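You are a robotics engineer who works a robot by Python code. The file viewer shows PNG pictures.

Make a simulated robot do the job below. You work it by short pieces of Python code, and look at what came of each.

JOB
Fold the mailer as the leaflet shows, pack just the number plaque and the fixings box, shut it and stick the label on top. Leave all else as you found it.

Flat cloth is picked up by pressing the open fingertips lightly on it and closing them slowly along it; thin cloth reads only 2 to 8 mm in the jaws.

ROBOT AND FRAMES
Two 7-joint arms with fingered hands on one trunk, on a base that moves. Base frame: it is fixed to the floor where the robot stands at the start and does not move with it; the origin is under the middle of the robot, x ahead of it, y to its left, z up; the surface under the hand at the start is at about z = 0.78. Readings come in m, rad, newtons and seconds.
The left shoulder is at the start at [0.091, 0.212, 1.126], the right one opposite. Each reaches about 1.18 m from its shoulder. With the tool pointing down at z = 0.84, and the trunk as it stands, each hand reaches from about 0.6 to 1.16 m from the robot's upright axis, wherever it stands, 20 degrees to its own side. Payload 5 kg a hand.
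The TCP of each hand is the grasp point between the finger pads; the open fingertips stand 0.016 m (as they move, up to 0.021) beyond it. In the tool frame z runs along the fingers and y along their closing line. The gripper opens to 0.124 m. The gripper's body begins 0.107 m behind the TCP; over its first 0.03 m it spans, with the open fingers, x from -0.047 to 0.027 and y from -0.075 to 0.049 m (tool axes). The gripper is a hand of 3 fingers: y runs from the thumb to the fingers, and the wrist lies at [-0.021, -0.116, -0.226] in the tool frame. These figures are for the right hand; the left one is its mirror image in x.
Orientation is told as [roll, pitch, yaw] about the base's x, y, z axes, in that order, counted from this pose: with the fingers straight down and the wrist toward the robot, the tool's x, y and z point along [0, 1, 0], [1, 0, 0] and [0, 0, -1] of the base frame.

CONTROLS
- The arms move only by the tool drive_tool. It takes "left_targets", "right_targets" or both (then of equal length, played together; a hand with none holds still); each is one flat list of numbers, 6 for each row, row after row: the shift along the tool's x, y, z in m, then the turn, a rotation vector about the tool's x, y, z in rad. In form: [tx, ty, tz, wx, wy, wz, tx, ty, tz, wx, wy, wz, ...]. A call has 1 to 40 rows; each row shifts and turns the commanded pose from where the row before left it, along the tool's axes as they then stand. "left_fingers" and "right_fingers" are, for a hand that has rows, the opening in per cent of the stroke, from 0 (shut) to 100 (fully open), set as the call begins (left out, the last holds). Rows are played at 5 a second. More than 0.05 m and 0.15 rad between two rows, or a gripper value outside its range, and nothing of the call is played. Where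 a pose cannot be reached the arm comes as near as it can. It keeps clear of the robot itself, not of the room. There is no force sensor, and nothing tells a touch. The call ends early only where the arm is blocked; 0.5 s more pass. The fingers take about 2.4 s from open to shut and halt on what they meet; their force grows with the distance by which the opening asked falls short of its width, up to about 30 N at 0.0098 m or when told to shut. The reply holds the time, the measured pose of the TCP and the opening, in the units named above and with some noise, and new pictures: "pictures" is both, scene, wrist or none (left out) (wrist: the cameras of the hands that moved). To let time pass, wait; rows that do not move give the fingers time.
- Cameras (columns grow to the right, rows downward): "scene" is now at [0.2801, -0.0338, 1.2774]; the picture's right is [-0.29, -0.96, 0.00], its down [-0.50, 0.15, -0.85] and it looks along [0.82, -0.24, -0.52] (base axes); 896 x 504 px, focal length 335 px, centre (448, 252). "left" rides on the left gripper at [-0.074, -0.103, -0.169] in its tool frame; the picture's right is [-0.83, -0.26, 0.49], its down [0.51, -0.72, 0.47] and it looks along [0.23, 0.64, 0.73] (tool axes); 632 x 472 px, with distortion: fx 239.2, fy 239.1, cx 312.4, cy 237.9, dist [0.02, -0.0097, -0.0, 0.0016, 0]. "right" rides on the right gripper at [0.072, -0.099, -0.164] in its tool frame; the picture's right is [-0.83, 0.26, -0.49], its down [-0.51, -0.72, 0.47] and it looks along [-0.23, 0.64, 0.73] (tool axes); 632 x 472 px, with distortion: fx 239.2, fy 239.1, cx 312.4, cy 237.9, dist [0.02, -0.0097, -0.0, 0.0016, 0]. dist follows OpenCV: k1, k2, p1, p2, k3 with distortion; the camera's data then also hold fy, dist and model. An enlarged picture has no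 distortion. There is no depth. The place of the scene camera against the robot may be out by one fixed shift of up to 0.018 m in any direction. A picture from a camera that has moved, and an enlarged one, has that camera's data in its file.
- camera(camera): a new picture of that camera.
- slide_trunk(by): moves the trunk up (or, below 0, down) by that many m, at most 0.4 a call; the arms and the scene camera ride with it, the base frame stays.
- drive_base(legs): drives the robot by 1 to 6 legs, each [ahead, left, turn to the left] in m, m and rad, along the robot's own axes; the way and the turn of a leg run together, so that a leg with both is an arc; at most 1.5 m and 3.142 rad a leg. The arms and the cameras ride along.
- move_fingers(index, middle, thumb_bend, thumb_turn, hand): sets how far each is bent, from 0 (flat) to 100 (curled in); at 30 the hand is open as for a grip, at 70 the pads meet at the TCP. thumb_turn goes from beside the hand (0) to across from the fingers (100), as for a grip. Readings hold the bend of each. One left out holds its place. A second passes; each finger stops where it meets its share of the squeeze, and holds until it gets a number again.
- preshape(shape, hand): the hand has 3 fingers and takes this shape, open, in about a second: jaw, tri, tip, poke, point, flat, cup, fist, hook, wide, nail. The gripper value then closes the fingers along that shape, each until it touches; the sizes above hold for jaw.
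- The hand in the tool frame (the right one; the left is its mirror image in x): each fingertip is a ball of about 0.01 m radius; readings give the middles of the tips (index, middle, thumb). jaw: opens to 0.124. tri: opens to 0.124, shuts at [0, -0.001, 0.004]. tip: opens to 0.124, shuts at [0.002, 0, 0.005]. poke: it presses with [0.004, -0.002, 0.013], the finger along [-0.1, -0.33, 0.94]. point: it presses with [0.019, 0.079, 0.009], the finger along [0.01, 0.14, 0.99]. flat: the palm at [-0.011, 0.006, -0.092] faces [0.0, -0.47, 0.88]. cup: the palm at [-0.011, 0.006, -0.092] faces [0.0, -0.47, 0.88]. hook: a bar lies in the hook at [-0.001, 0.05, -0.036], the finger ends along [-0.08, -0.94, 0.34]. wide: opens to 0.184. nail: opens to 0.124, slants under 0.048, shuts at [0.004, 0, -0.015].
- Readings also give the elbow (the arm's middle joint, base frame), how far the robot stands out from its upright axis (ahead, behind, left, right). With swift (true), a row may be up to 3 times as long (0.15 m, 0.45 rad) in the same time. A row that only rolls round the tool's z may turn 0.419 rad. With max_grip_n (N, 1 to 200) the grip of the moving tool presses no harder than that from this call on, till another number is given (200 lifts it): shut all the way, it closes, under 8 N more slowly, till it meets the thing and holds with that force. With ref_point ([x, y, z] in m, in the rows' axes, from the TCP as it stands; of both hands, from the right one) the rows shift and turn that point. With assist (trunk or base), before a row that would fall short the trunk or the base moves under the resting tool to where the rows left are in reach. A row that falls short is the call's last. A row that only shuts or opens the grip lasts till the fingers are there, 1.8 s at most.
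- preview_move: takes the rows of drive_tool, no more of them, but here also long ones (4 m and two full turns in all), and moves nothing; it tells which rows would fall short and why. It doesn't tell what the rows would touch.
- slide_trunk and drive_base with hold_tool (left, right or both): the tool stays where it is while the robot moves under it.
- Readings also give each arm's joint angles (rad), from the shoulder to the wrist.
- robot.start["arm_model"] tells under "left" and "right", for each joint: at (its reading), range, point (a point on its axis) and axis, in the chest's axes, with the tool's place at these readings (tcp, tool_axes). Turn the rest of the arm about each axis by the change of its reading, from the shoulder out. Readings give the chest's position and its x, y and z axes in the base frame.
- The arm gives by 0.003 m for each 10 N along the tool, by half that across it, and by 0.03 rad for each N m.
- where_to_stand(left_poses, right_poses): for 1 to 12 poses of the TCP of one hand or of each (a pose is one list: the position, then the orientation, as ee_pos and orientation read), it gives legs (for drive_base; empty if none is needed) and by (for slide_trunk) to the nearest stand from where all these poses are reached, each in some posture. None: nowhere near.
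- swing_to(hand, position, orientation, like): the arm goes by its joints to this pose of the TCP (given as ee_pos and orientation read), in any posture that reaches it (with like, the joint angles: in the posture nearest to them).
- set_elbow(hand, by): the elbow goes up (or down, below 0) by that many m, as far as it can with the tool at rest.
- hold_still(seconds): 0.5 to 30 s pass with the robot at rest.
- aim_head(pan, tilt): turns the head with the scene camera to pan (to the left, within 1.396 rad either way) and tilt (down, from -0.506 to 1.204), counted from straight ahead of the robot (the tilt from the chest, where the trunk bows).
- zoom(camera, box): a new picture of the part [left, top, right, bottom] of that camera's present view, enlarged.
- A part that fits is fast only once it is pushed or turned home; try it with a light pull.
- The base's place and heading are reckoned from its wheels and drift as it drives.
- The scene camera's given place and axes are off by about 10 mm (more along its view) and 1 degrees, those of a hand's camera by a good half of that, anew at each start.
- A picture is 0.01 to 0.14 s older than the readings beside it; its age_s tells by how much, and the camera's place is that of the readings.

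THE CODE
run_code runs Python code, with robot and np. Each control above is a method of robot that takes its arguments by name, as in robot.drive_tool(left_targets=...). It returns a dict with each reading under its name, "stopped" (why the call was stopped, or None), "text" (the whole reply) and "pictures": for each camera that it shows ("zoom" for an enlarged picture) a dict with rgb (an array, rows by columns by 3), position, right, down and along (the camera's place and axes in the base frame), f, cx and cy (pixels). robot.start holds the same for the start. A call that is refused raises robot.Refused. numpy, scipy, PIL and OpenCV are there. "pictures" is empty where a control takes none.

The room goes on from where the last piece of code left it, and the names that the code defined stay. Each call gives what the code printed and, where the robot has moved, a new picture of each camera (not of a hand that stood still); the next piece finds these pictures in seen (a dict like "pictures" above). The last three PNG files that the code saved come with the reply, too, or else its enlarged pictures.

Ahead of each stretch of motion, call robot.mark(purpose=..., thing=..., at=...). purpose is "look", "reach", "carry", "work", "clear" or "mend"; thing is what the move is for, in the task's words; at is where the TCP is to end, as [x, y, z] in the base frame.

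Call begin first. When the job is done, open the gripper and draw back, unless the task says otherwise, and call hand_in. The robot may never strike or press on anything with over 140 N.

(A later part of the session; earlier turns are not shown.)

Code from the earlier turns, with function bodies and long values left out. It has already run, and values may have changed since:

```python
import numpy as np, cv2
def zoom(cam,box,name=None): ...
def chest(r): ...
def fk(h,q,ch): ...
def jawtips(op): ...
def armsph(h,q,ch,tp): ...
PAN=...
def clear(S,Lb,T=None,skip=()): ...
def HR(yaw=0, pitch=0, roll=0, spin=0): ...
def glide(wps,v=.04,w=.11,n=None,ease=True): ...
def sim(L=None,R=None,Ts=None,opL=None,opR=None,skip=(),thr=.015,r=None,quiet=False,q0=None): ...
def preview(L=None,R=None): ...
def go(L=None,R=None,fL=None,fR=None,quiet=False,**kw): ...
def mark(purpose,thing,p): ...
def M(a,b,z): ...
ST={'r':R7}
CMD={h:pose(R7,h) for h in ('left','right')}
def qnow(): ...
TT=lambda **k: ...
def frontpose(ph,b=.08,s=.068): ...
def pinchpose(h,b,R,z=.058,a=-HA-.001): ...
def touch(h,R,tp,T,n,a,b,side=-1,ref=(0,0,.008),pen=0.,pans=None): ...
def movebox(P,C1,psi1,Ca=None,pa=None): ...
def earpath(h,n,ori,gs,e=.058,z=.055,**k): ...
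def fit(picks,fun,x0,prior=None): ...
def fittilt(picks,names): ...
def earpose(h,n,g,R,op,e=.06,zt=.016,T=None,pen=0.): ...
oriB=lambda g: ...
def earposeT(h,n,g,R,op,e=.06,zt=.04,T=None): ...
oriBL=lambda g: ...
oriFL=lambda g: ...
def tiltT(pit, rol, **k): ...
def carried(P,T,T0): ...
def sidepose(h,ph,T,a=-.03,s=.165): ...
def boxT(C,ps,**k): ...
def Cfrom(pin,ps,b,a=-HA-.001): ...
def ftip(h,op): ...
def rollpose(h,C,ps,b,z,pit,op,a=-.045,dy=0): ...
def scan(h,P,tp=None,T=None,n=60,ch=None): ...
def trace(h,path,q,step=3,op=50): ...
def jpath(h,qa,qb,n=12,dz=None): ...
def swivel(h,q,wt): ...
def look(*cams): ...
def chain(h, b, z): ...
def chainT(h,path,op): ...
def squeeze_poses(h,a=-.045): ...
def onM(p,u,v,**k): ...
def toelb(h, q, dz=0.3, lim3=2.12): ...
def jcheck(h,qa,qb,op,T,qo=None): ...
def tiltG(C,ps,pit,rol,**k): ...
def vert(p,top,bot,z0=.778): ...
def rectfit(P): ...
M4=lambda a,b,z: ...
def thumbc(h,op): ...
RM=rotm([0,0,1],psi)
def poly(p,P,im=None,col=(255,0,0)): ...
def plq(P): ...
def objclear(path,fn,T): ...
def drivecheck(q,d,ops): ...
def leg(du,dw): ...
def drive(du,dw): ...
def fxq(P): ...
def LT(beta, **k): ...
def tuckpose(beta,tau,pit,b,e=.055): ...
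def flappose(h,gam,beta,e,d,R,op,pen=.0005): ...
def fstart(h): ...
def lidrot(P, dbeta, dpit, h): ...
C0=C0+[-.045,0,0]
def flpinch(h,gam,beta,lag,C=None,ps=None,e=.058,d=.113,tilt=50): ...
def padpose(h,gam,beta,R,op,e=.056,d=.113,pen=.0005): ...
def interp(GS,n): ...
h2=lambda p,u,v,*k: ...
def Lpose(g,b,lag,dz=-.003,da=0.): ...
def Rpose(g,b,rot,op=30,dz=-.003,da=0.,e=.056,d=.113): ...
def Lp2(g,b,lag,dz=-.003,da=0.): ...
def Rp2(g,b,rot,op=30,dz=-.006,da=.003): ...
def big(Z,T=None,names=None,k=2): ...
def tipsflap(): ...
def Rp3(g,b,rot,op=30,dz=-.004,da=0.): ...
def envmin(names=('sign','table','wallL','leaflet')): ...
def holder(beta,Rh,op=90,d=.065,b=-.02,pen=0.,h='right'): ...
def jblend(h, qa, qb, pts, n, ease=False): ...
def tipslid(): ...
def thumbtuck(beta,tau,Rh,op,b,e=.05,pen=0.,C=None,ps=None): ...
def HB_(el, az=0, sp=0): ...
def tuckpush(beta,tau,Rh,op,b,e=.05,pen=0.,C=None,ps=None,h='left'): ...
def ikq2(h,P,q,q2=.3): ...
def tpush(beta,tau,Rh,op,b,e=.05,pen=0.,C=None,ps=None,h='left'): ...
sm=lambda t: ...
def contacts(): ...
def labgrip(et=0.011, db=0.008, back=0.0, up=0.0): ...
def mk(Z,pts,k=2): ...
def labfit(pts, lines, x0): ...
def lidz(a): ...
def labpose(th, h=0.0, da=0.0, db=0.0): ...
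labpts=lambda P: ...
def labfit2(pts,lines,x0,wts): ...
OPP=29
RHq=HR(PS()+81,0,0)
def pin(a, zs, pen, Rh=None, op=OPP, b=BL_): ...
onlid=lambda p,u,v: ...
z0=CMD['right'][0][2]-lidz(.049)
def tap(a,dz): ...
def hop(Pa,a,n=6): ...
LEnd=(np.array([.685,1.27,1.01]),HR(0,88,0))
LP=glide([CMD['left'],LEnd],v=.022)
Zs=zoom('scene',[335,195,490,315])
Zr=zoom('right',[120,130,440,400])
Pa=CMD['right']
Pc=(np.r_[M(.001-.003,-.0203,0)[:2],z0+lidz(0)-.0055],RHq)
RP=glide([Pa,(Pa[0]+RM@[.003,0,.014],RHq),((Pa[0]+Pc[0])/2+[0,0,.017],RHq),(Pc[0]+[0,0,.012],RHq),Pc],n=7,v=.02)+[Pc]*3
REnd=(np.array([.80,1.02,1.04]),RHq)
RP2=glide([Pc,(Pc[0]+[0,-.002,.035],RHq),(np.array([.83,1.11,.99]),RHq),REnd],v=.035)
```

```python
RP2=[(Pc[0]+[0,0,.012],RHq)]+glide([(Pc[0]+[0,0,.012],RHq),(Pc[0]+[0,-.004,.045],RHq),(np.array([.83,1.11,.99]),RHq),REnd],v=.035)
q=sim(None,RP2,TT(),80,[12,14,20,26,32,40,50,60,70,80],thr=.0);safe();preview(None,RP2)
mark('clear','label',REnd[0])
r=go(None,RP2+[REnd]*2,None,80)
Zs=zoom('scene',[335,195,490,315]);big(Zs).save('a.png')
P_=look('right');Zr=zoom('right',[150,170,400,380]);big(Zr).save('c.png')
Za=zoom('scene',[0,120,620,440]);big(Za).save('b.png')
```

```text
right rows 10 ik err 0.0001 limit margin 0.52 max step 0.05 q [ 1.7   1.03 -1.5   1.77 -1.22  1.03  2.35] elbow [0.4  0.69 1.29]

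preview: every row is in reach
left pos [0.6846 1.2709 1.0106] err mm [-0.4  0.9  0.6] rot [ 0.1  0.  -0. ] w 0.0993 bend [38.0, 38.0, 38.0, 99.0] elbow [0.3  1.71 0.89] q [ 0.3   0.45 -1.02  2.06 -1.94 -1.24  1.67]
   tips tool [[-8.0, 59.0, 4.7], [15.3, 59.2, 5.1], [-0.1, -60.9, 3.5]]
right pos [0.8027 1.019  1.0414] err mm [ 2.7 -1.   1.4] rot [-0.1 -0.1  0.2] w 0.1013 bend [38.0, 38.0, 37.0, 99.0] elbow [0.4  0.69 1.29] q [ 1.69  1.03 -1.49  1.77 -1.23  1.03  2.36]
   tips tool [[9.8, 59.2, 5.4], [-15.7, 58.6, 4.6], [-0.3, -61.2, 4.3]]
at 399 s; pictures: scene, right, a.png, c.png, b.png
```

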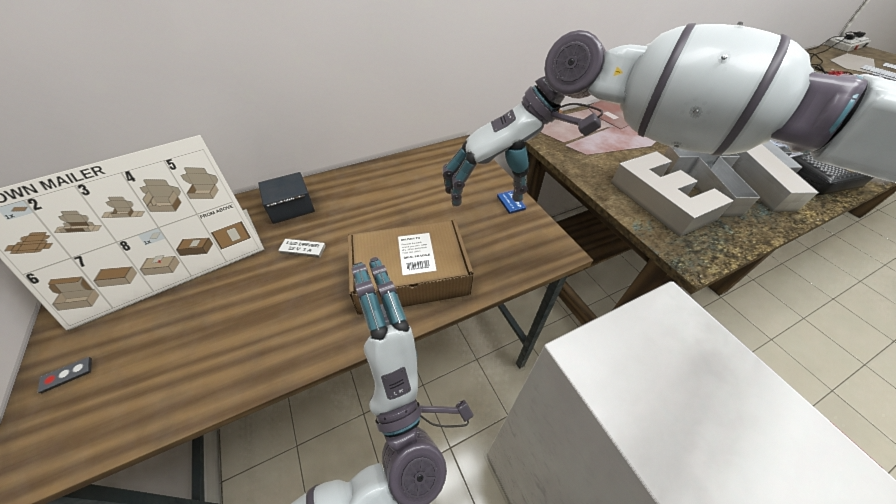

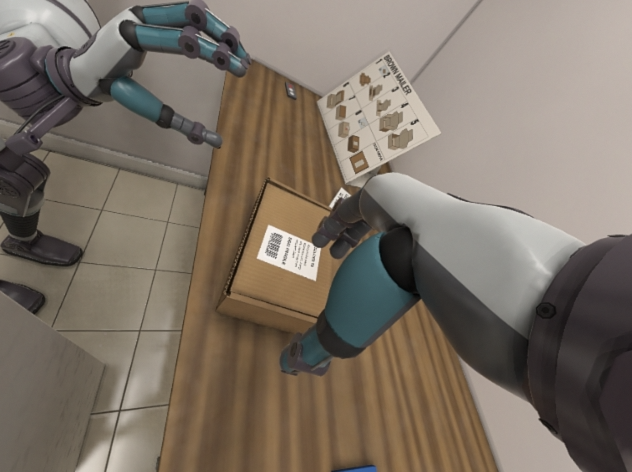

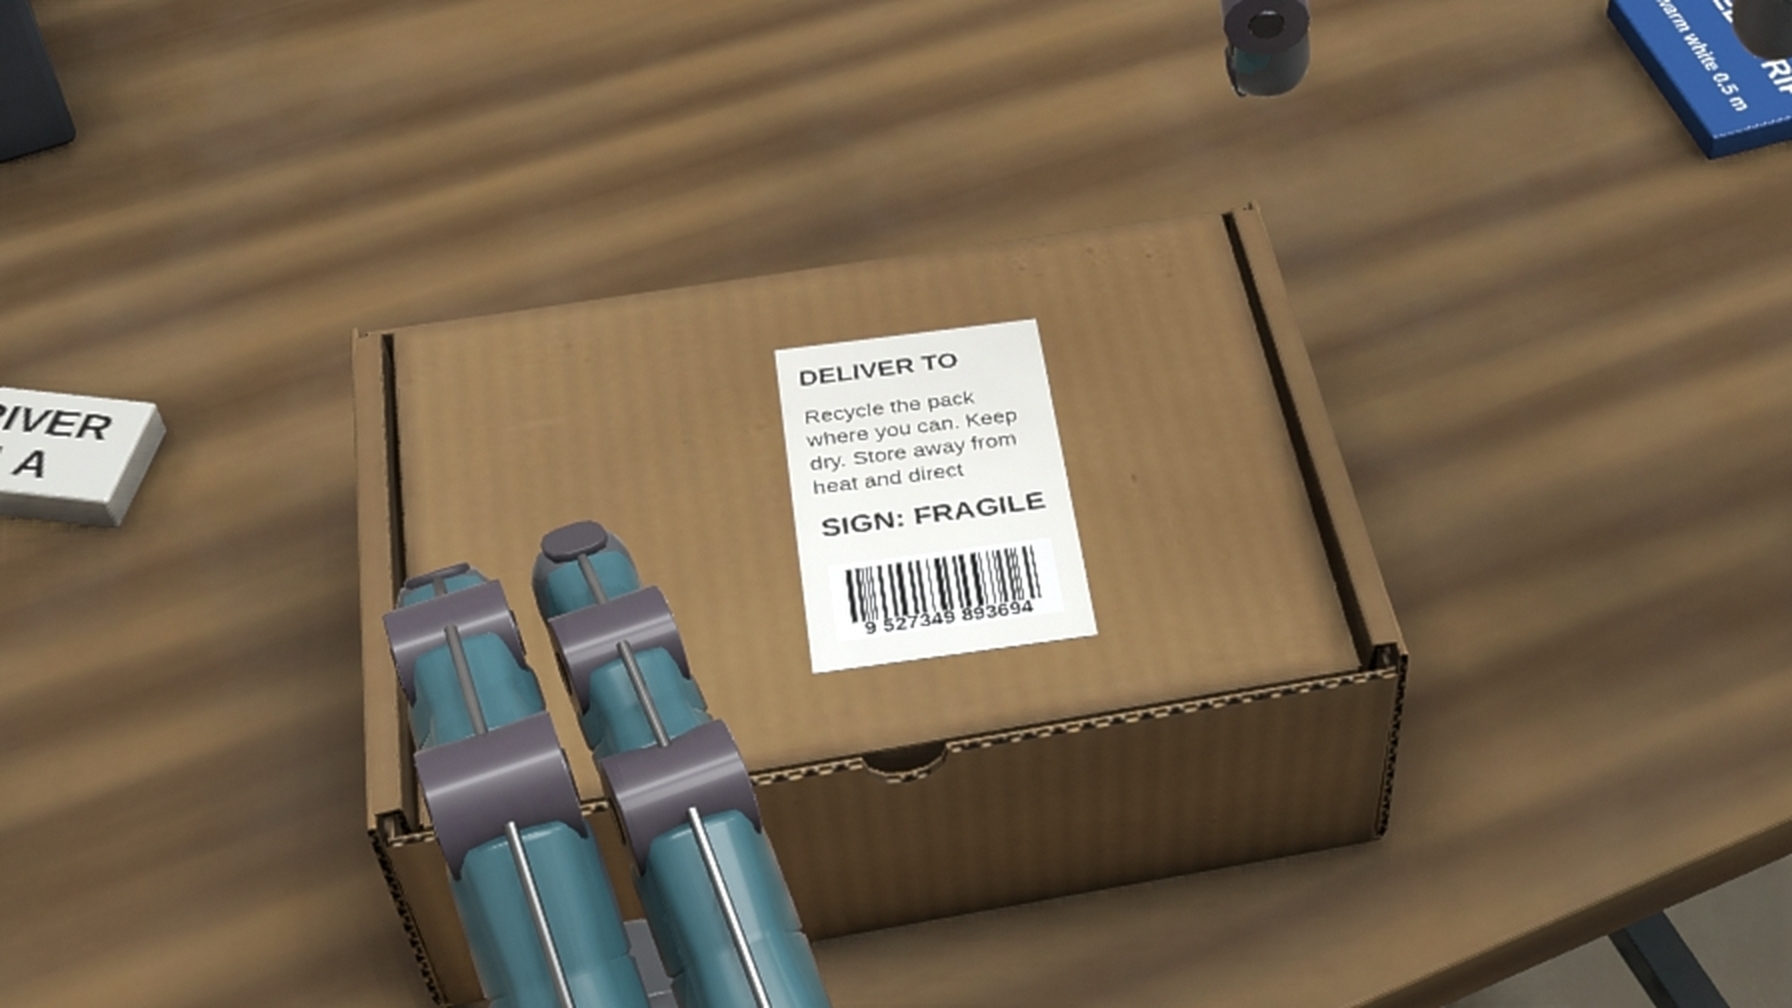

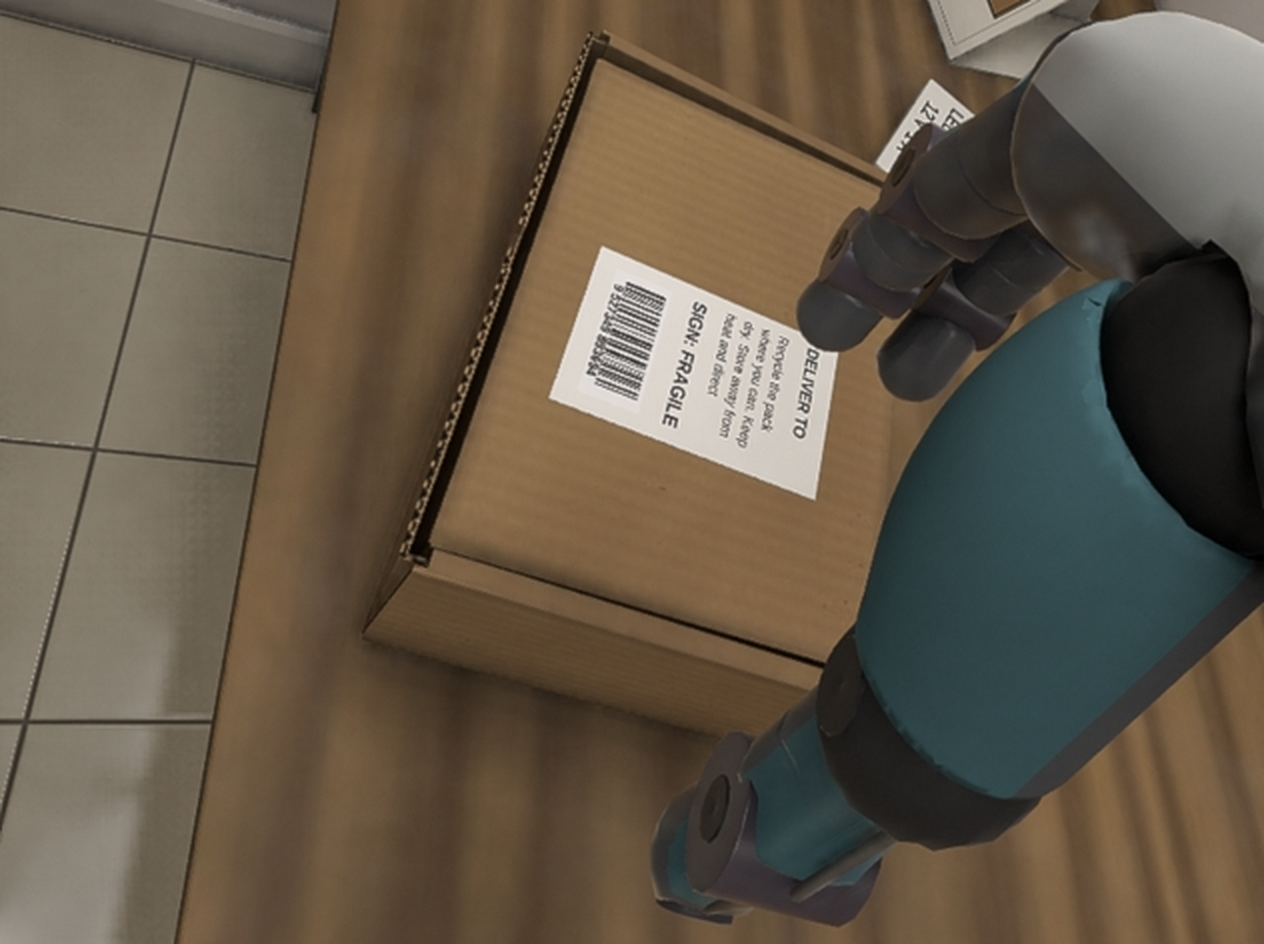

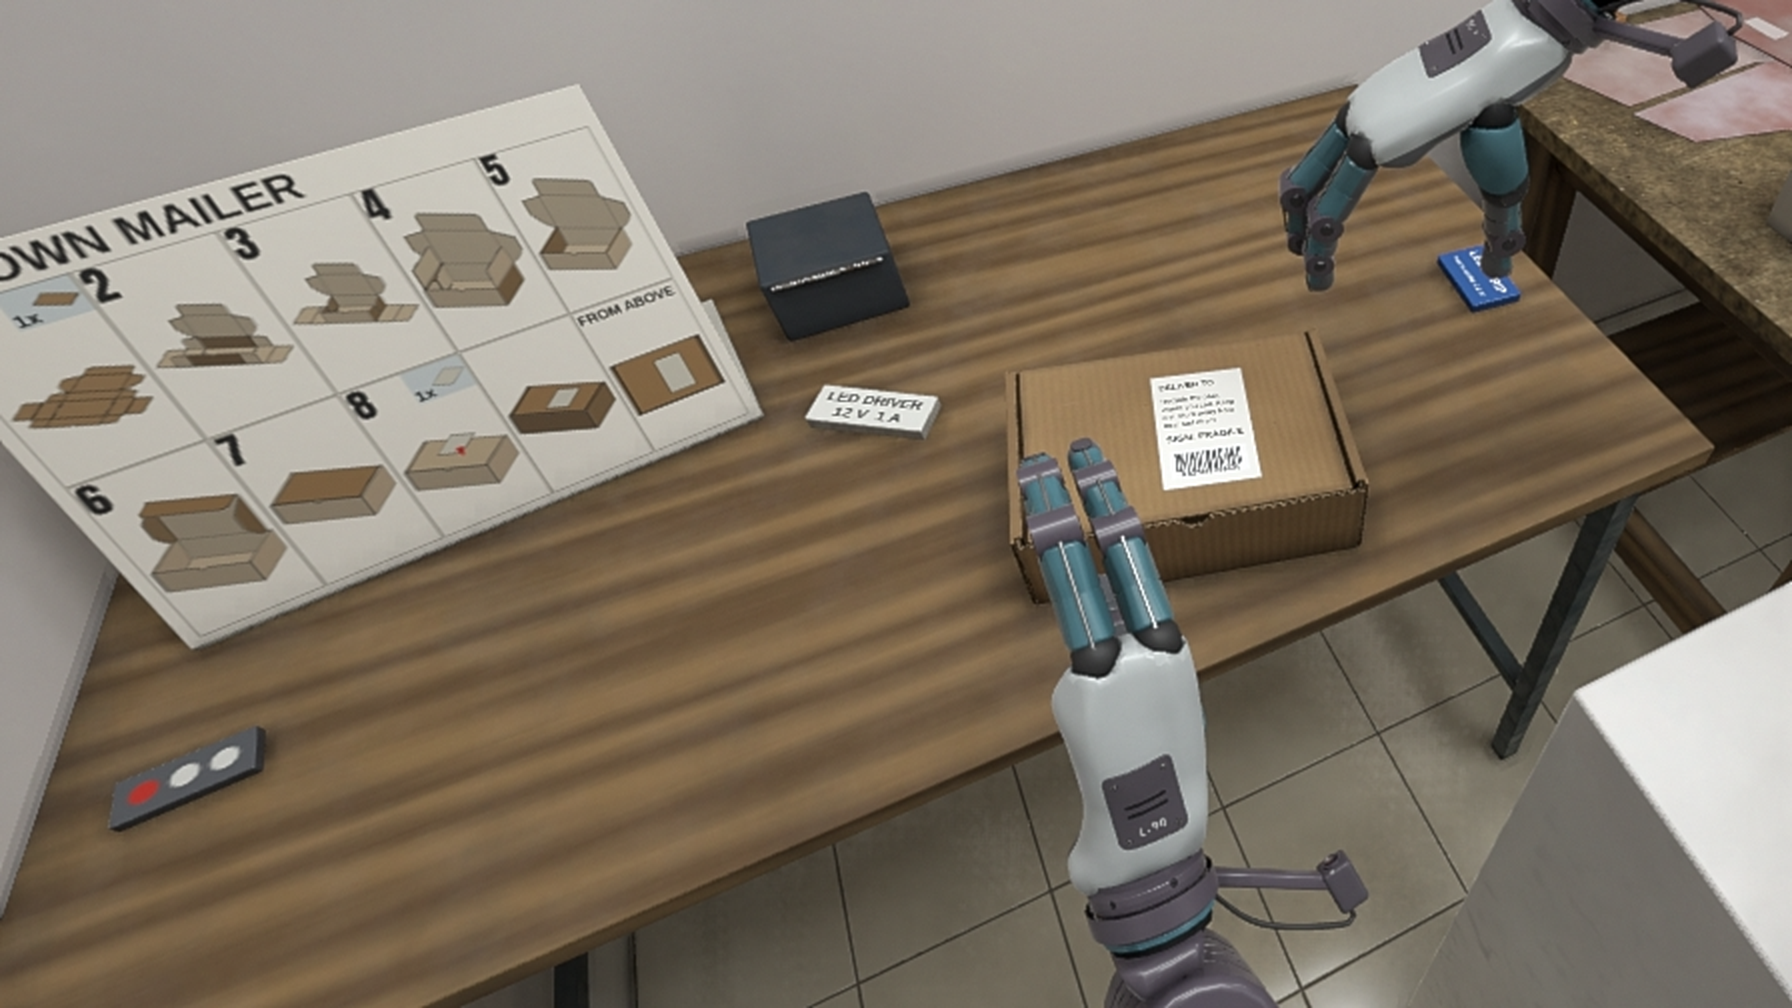

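```python
T=TT()
Q=np.array([onlid(Zs,*x) for x in ((775,350),(1036,319),(1097,634),(813,672))]);print(Q,'centre',Q.mean(0),'yaw',np.degrees(np.arctan2(*((Q[0]+Q[1]-Q[2]-Q[3])[[1,0]]))))
for h in ('left','right'):
    S_,Lb=armsph(h,qnow()[h],chest(ST['r']),jawtips(80));c=clear(S_,Lb,T);print(h,'clear of the mailer by',round(min(v for k,v in c.items() if k[1] in PAN),3),'of the room by',round(min(v for k,v in c.items() if k[1] not in PAN),3))
```

```text
[[ 0.0602  0.016   0.0892]
 [ 0.0574 -0.06    0.0891]
 [-0.0559 -0.0561  0.0841]
 [-0.0531  0.0198  0.0843]] centre [ 0.0021 -0.0201  0.0867] yaw -1.9461951170307559
left clear of the mailer by 0.116 of the room by 0.127
right clear of the mailer by 0.155 of the room by 0.246
at 399 s; pictures: none, as the robot has not moved
```

Request:
hand_in()

```text
Handed in.
```

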